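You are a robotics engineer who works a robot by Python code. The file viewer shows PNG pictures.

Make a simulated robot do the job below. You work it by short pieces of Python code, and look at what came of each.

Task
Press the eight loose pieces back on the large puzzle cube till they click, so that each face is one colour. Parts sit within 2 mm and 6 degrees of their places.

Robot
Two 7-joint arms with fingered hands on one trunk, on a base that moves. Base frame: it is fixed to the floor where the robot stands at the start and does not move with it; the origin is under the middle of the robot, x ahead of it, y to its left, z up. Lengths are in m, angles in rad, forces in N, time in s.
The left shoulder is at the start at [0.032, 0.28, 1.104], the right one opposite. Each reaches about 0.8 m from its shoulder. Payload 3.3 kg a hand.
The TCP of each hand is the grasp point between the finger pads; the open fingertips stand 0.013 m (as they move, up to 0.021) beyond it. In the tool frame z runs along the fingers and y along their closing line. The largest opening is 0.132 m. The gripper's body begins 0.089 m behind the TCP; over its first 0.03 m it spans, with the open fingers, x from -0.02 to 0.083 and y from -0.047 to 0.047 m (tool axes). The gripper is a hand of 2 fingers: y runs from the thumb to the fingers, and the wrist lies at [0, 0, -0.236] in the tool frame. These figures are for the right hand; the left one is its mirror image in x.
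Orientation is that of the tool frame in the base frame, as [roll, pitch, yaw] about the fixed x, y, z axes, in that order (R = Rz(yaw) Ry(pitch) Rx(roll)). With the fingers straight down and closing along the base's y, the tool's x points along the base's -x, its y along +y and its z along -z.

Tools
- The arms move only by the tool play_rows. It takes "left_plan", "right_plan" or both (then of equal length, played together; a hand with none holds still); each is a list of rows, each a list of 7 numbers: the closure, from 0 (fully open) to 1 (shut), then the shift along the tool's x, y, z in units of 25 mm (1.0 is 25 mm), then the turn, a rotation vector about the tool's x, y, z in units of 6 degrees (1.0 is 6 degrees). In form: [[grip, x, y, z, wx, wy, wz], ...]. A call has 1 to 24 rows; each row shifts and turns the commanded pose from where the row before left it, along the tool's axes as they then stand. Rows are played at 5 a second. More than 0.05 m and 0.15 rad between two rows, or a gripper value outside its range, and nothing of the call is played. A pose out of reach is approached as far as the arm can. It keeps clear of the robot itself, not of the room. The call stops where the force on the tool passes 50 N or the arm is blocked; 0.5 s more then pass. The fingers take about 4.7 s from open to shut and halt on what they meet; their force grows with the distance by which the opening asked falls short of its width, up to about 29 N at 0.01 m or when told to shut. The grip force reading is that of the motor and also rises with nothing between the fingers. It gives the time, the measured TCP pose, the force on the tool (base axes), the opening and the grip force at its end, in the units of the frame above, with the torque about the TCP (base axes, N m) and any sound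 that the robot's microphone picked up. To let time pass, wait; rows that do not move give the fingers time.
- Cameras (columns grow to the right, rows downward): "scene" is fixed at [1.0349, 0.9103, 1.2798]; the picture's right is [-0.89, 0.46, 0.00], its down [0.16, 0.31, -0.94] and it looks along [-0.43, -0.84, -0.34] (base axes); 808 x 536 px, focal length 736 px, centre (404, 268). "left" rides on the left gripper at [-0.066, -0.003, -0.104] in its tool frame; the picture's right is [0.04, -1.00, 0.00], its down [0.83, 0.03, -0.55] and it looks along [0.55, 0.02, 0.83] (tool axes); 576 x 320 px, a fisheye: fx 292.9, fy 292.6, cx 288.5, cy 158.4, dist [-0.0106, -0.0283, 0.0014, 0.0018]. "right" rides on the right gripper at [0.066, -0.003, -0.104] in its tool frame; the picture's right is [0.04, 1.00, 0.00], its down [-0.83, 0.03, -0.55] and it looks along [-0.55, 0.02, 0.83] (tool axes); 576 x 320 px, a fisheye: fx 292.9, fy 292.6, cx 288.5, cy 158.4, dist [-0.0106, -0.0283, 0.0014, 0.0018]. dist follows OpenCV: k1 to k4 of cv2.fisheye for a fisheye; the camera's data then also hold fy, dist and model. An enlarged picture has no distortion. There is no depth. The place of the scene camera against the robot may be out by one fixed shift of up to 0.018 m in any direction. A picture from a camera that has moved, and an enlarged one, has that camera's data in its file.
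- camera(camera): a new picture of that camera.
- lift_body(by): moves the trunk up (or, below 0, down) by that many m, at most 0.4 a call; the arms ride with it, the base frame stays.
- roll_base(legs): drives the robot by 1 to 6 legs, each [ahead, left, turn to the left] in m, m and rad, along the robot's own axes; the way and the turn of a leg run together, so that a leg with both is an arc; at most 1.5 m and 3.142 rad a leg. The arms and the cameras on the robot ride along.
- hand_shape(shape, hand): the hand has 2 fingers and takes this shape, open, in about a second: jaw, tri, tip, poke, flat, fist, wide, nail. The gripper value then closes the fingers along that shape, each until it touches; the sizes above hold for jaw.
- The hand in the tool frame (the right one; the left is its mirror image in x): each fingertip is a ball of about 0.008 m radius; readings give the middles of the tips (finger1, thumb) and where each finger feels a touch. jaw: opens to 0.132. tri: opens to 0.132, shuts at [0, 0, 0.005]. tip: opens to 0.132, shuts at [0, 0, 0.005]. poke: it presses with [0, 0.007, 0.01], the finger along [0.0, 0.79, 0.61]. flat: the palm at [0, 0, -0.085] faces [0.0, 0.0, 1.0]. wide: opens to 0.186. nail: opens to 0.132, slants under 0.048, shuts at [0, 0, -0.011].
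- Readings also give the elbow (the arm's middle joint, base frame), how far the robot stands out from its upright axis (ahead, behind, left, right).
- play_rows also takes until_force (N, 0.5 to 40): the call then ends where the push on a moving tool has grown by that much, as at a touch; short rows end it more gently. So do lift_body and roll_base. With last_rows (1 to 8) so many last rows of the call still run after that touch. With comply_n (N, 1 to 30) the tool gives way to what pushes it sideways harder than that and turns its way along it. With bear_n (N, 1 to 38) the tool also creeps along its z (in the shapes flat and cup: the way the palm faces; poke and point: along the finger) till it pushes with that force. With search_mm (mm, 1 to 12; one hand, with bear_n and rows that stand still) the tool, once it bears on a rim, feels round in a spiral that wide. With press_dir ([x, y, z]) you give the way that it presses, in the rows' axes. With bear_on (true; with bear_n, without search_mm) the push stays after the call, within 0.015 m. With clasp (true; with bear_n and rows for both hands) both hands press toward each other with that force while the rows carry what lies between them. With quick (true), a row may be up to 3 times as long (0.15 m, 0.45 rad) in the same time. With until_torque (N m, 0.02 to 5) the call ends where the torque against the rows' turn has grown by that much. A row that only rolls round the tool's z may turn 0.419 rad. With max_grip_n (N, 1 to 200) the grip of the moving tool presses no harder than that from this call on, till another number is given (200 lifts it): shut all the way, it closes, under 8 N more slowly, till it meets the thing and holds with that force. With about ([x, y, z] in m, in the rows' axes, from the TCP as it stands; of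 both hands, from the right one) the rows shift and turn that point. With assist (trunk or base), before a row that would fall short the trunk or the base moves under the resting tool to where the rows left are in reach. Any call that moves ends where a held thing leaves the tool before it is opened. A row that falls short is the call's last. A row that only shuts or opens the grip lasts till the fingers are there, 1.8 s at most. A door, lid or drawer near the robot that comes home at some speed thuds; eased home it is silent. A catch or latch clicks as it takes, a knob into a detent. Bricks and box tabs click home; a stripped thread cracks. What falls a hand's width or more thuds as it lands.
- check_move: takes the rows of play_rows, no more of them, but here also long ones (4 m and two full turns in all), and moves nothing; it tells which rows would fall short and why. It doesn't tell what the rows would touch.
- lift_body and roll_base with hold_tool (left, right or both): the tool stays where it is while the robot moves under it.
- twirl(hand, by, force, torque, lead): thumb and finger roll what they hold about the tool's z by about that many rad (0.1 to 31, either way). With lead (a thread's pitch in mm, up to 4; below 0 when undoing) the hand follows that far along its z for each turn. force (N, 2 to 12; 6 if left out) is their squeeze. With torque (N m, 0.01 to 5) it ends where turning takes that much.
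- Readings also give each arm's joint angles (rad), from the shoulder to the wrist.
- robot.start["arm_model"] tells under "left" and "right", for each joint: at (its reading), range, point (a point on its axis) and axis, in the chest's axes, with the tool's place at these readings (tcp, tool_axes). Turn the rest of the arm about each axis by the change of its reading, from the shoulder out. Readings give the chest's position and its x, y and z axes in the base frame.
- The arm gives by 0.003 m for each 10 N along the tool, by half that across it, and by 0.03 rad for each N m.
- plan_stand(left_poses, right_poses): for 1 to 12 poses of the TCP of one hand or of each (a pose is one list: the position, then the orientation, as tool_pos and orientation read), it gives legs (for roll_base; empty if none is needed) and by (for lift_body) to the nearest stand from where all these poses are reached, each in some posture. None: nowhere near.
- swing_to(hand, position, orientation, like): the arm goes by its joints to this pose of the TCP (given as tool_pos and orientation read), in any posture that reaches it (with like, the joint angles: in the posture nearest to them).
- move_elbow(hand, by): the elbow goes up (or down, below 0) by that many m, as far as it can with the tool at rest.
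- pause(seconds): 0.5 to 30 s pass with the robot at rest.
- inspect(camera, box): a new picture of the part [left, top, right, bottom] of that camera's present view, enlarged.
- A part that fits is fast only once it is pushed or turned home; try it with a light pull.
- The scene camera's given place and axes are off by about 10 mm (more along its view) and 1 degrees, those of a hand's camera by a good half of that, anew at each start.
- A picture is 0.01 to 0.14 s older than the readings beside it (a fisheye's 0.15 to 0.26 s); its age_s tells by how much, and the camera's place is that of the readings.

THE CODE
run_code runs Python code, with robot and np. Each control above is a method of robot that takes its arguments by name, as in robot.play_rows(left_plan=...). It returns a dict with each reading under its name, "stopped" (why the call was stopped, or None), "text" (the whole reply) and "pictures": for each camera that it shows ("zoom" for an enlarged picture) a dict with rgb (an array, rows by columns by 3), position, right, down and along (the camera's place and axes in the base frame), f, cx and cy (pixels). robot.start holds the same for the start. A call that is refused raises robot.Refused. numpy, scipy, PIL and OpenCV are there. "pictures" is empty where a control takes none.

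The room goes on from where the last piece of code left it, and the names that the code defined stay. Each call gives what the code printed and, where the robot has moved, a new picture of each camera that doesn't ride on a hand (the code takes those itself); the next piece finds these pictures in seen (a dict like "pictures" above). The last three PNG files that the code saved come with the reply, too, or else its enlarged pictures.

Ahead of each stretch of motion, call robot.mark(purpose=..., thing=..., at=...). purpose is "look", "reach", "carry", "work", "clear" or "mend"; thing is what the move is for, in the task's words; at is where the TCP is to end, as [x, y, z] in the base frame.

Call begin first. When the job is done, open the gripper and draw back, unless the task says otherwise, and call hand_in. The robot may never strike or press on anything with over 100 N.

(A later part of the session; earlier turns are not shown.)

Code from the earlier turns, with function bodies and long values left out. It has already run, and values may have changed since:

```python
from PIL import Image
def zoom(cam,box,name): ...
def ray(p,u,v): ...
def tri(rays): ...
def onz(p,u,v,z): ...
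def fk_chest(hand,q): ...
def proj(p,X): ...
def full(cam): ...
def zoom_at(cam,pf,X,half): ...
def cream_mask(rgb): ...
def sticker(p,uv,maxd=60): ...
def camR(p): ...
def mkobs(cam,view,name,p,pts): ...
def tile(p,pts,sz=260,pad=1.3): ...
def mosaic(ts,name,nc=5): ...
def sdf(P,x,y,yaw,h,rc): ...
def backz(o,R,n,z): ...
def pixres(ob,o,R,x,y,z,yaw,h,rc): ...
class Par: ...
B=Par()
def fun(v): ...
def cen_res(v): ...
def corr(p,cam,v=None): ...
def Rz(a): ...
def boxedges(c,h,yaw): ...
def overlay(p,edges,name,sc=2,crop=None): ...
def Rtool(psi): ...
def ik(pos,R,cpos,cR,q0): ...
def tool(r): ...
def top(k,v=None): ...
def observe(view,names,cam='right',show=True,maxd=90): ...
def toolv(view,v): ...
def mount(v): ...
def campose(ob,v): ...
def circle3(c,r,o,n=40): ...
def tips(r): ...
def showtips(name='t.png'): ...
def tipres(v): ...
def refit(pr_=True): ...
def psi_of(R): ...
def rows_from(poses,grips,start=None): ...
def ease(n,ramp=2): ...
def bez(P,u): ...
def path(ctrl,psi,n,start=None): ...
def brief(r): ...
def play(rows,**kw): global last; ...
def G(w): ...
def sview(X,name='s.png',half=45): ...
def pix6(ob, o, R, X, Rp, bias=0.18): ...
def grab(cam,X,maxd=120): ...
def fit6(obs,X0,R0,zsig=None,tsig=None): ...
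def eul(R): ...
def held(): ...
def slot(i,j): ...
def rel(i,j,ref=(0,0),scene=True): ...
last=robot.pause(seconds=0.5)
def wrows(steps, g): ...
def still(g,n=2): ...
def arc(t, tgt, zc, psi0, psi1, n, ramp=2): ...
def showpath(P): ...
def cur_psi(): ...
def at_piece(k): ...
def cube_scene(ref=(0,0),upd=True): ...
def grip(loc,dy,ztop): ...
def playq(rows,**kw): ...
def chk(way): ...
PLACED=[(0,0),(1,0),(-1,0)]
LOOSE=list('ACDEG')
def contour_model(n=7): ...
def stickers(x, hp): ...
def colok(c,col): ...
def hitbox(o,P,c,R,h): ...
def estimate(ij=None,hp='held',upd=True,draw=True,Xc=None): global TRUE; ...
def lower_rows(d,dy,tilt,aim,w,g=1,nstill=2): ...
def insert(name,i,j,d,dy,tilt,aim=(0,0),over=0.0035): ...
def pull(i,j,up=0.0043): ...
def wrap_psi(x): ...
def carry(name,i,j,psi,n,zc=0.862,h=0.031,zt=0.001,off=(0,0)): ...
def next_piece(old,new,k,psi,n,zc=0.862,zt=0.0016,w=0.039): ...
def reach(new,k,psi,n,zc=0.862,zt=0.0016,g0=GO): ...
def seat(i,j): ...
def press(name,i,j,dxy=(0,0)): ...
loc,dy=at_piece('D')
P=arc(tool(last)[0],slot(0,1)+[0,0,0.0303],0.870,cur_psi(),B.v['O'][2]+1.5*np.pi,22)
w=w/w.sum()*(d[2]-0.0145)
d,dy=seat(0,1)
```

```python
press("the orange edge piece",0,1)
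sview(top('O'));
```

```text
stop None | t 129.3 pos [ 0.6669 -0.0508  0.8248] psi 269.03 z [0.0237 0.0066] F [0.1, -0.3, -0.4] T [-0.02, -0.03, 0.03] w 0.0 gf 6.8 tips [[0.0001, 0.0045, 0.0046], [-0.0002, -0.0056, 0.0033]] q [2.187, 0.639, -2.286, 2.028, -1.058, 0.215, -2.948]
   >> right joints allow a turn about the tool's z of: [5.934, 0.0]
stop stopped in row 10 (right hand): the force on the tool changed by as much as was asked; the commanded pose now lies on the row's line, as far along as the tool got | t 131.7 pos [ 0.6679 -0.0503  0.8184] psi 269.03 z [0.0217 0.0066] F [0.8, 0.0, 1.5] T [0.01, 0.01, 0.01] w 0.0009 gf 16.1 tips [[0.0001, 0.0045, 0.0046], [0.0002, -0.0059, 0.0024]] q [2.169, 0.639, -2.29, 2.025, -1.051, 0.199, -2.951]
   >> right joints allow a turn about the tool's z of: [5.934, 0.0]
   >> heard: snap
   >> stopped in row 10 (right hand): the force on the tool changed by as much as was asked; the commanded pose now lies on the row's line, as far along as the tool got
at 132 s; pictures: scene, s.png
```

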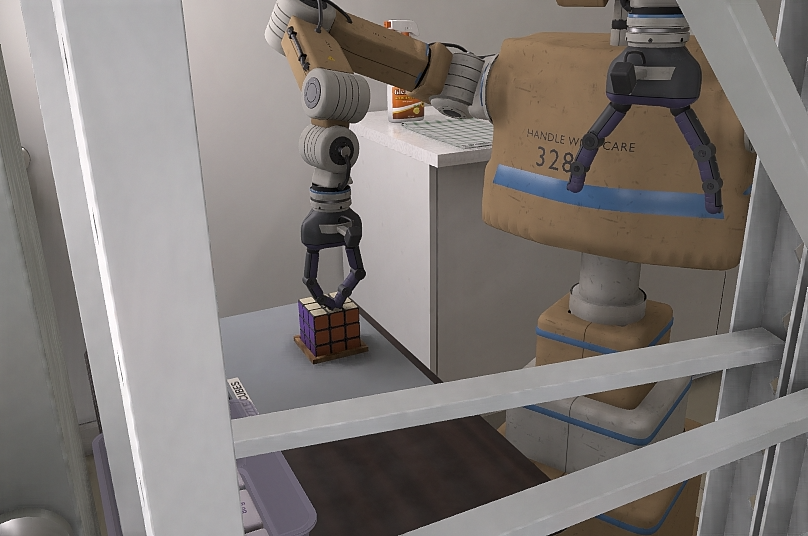

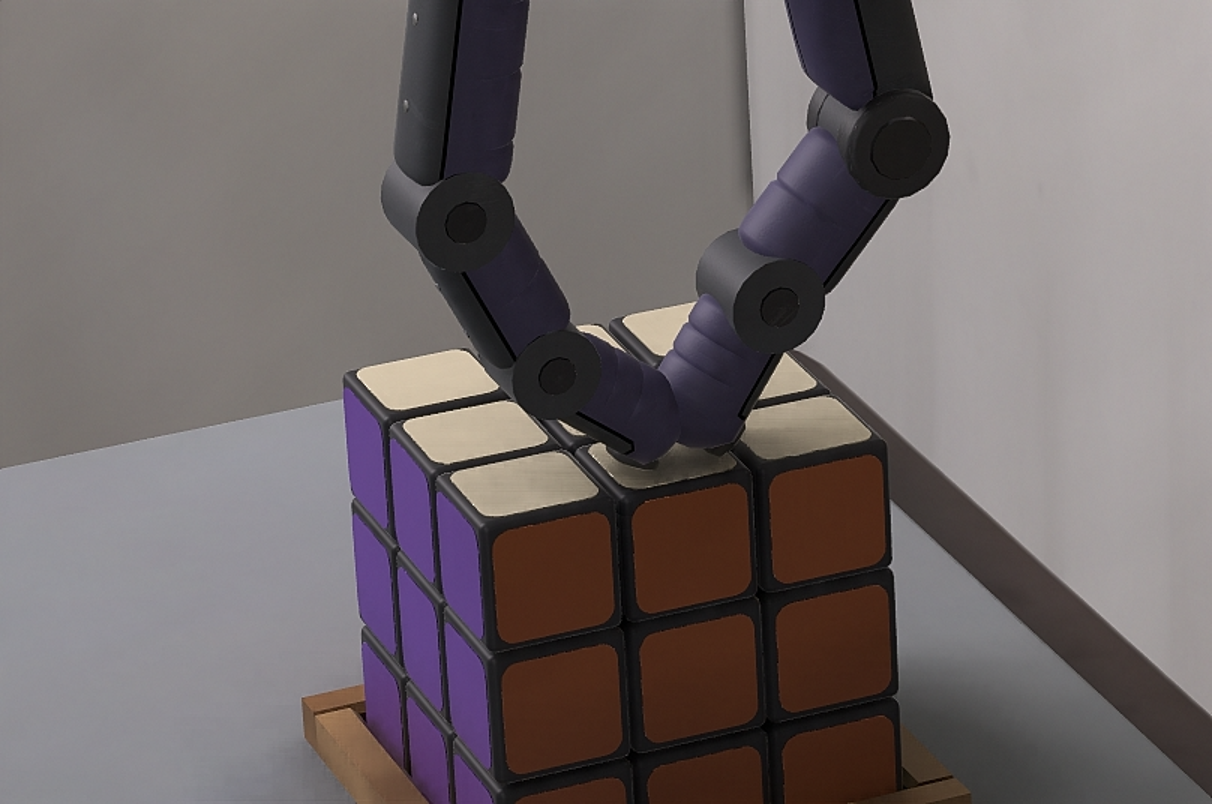

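```python
PLACED.append((0,1));t,R=tool(last);tgt=np.array([0.575,-0.04,0.93])
rows=rows_from(path([t+[0,0,0.08],tgt],np.radians(262),14),[G(0.001)]+[0]*13)+still(0,2)
txt=robot.check_move(right_plan=rows)['text'];print(txt);assert txt.startswith('every row')
robot.mark(purpose="clear",thing="the puzzle cube",at=tgt.tolist())
play(rows)
estimate(hp=None,draw=False)
for i,j in PLACED:
    o2,p2,_=grab('scene',slot(i,j),25);X2,R2,e2,n2=fit6([o2],slot(i,j),Rz(B.v['O'][2]),zsig=1e-6)
    print((i,j),((X2-slot(i,j))*1000).round(2),eul(Rz(B.v['O'][2]).T@R2),e2)
Image.fromarray(zoom_at('right',corr(full('right'),'right'),top('O')-[0,0,0.03],80)['rgb']).resize((864,864),Image.BICUBIC).save('h.png')
sview(top('O')-[0,0,0.03]);
```

```text
every row is in reach
right fingertips at the last pose, as now bent (base frame): [[0.58, -0.041, 0.926], [0.569, -0.039, 0.927]]
stop None | t 135.4 pos [ 0.5751 -0.0405  0.93  ] psi 261.59 z [0.0038 0.0015] F [-0.1, -0.5, -0.4] T [0.02, 0.0, 0.01] w 0.1312 gf 0.1 tips [[-0.0001, 0.0741, 0.0064], [-0.0001, -0.074, 0.0046]] q [2.484, 0.62, -2.04, 2.337, -1.145, 0.527, -2.443]
   >> right_mean force: [0.0, -0.16, -0.12]
   >> right joints allow a turn about the tool's z of: [5.411, -0.524]
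 used: s:top00(36,0.65) s:top10(36,0.23) s:top-10(36,0.41) s:top1-1(36,0.34) s:top-1-1(35,0.13) s:top11(36,0.27) s:top-11(36,0.25) s:top0-1(36,0.44) s:top01(36,0.39) s:orange-1(36,0.71) s:orange0(36,0.76) s:orange1(36,0.50) r:top00(36,0.37) r:top10(36,0.29) r:top-10(36,0.29) r:top1-1(36,0.14) r:top-1-1(36,0.12) r:top11(36,0.13) r:top-11(36,0.23) r:top0-1(36,0.30) r:top01(36,0.28) r:orange-1(11,0.20) r:orange0(19,0.34) r:orange1(19,0.38) r:teal-1(12,0.63) r:teal0(9,0.31)
 cube moved [0.16 0.22] yaw -1.34 tool corr [-0.25  0.38 -0.16] [-0.0053 -0.0001  0.0089]
(0, 0) [0.13 0.43 0.  ] [-0.04  0.22 -0.38] 0.15
(1, 0) [0.03 0.2  0.  ] [-0.05  0.23 -0.56] 0.13
(-1, 0) [0.13 0.23 0.  ] [-0.06  0.17  0.07] 0.13
(1, -1) [-0.17 -0.16  0.  ] [-0.04  0.18  0.13] 0.14
(-1, -1) [-0.07 -0.1   0.  ] [ 0.04  0.14 -0.42] 0.13
(1, 1) [-0.09 -0.28  0.  ] [-0.12  0.16 -0.19] 0.16
(-1, 1) [ 0.02 -0.22  0.  ] [-0.08  0.09 -0.37] 0.13
(0, -1) [0.04 0.35 0.  ] [ 0.02  0.2  -0.34] 0.14
(0, 1) [0.12 0.15 0.  ] [-0.04  0.28 -0.3 ] 0.13
at 135 s; pictures: scene, h.png, s.png
```

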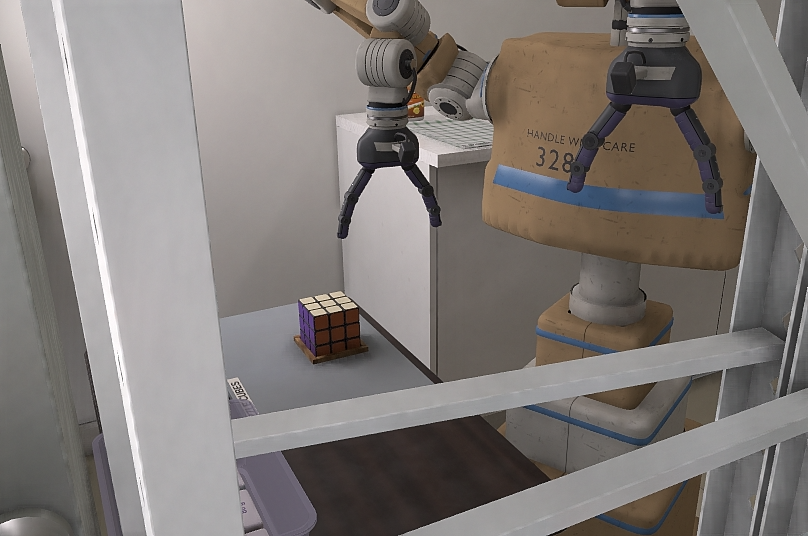

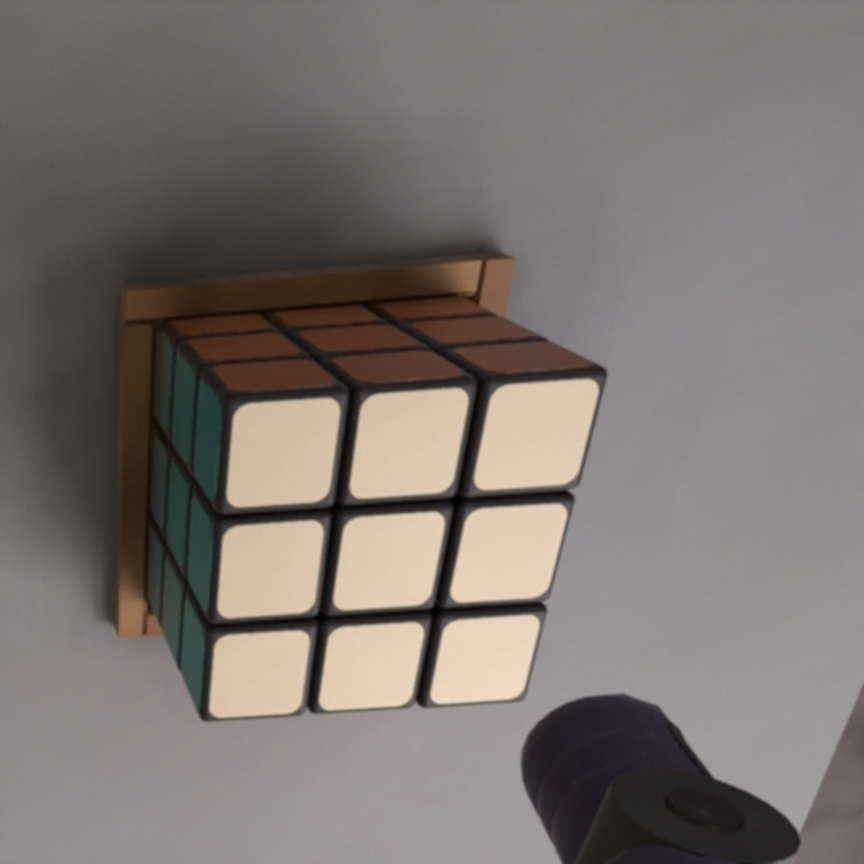

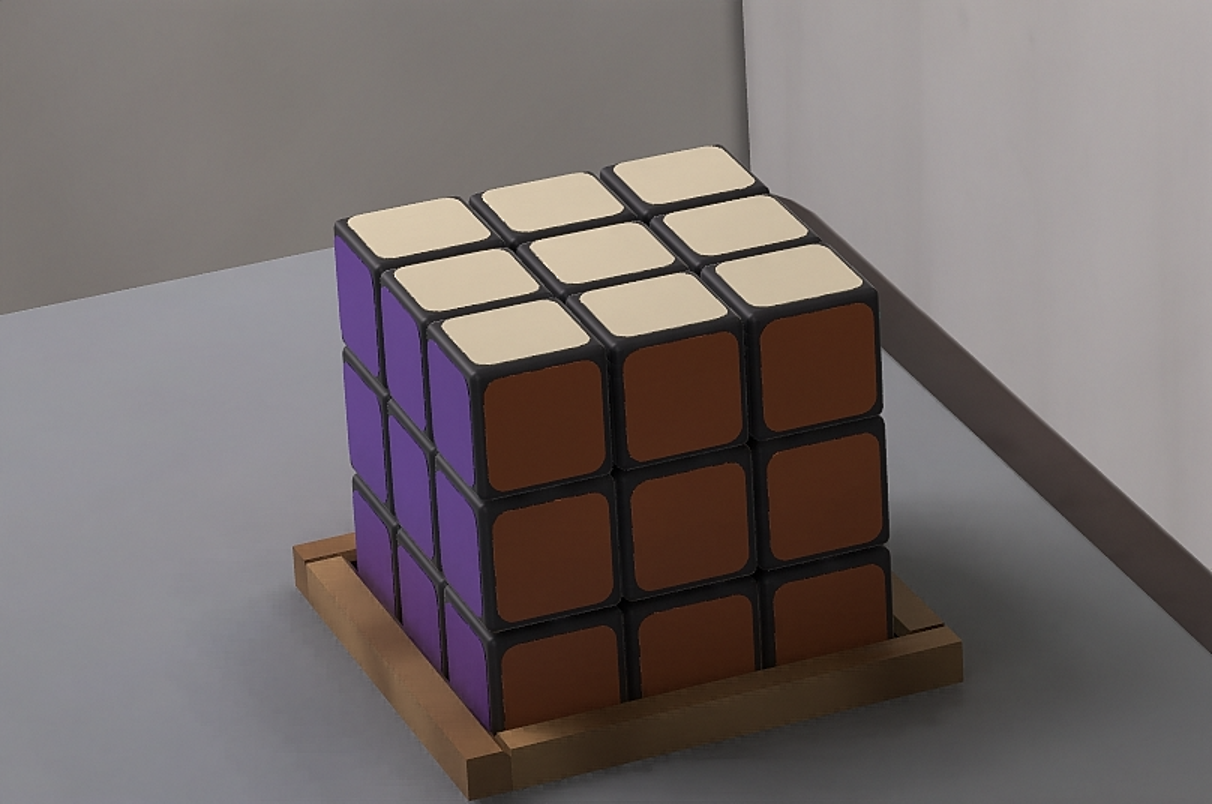

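Request:
hand_in()

```text
Handed in.
```

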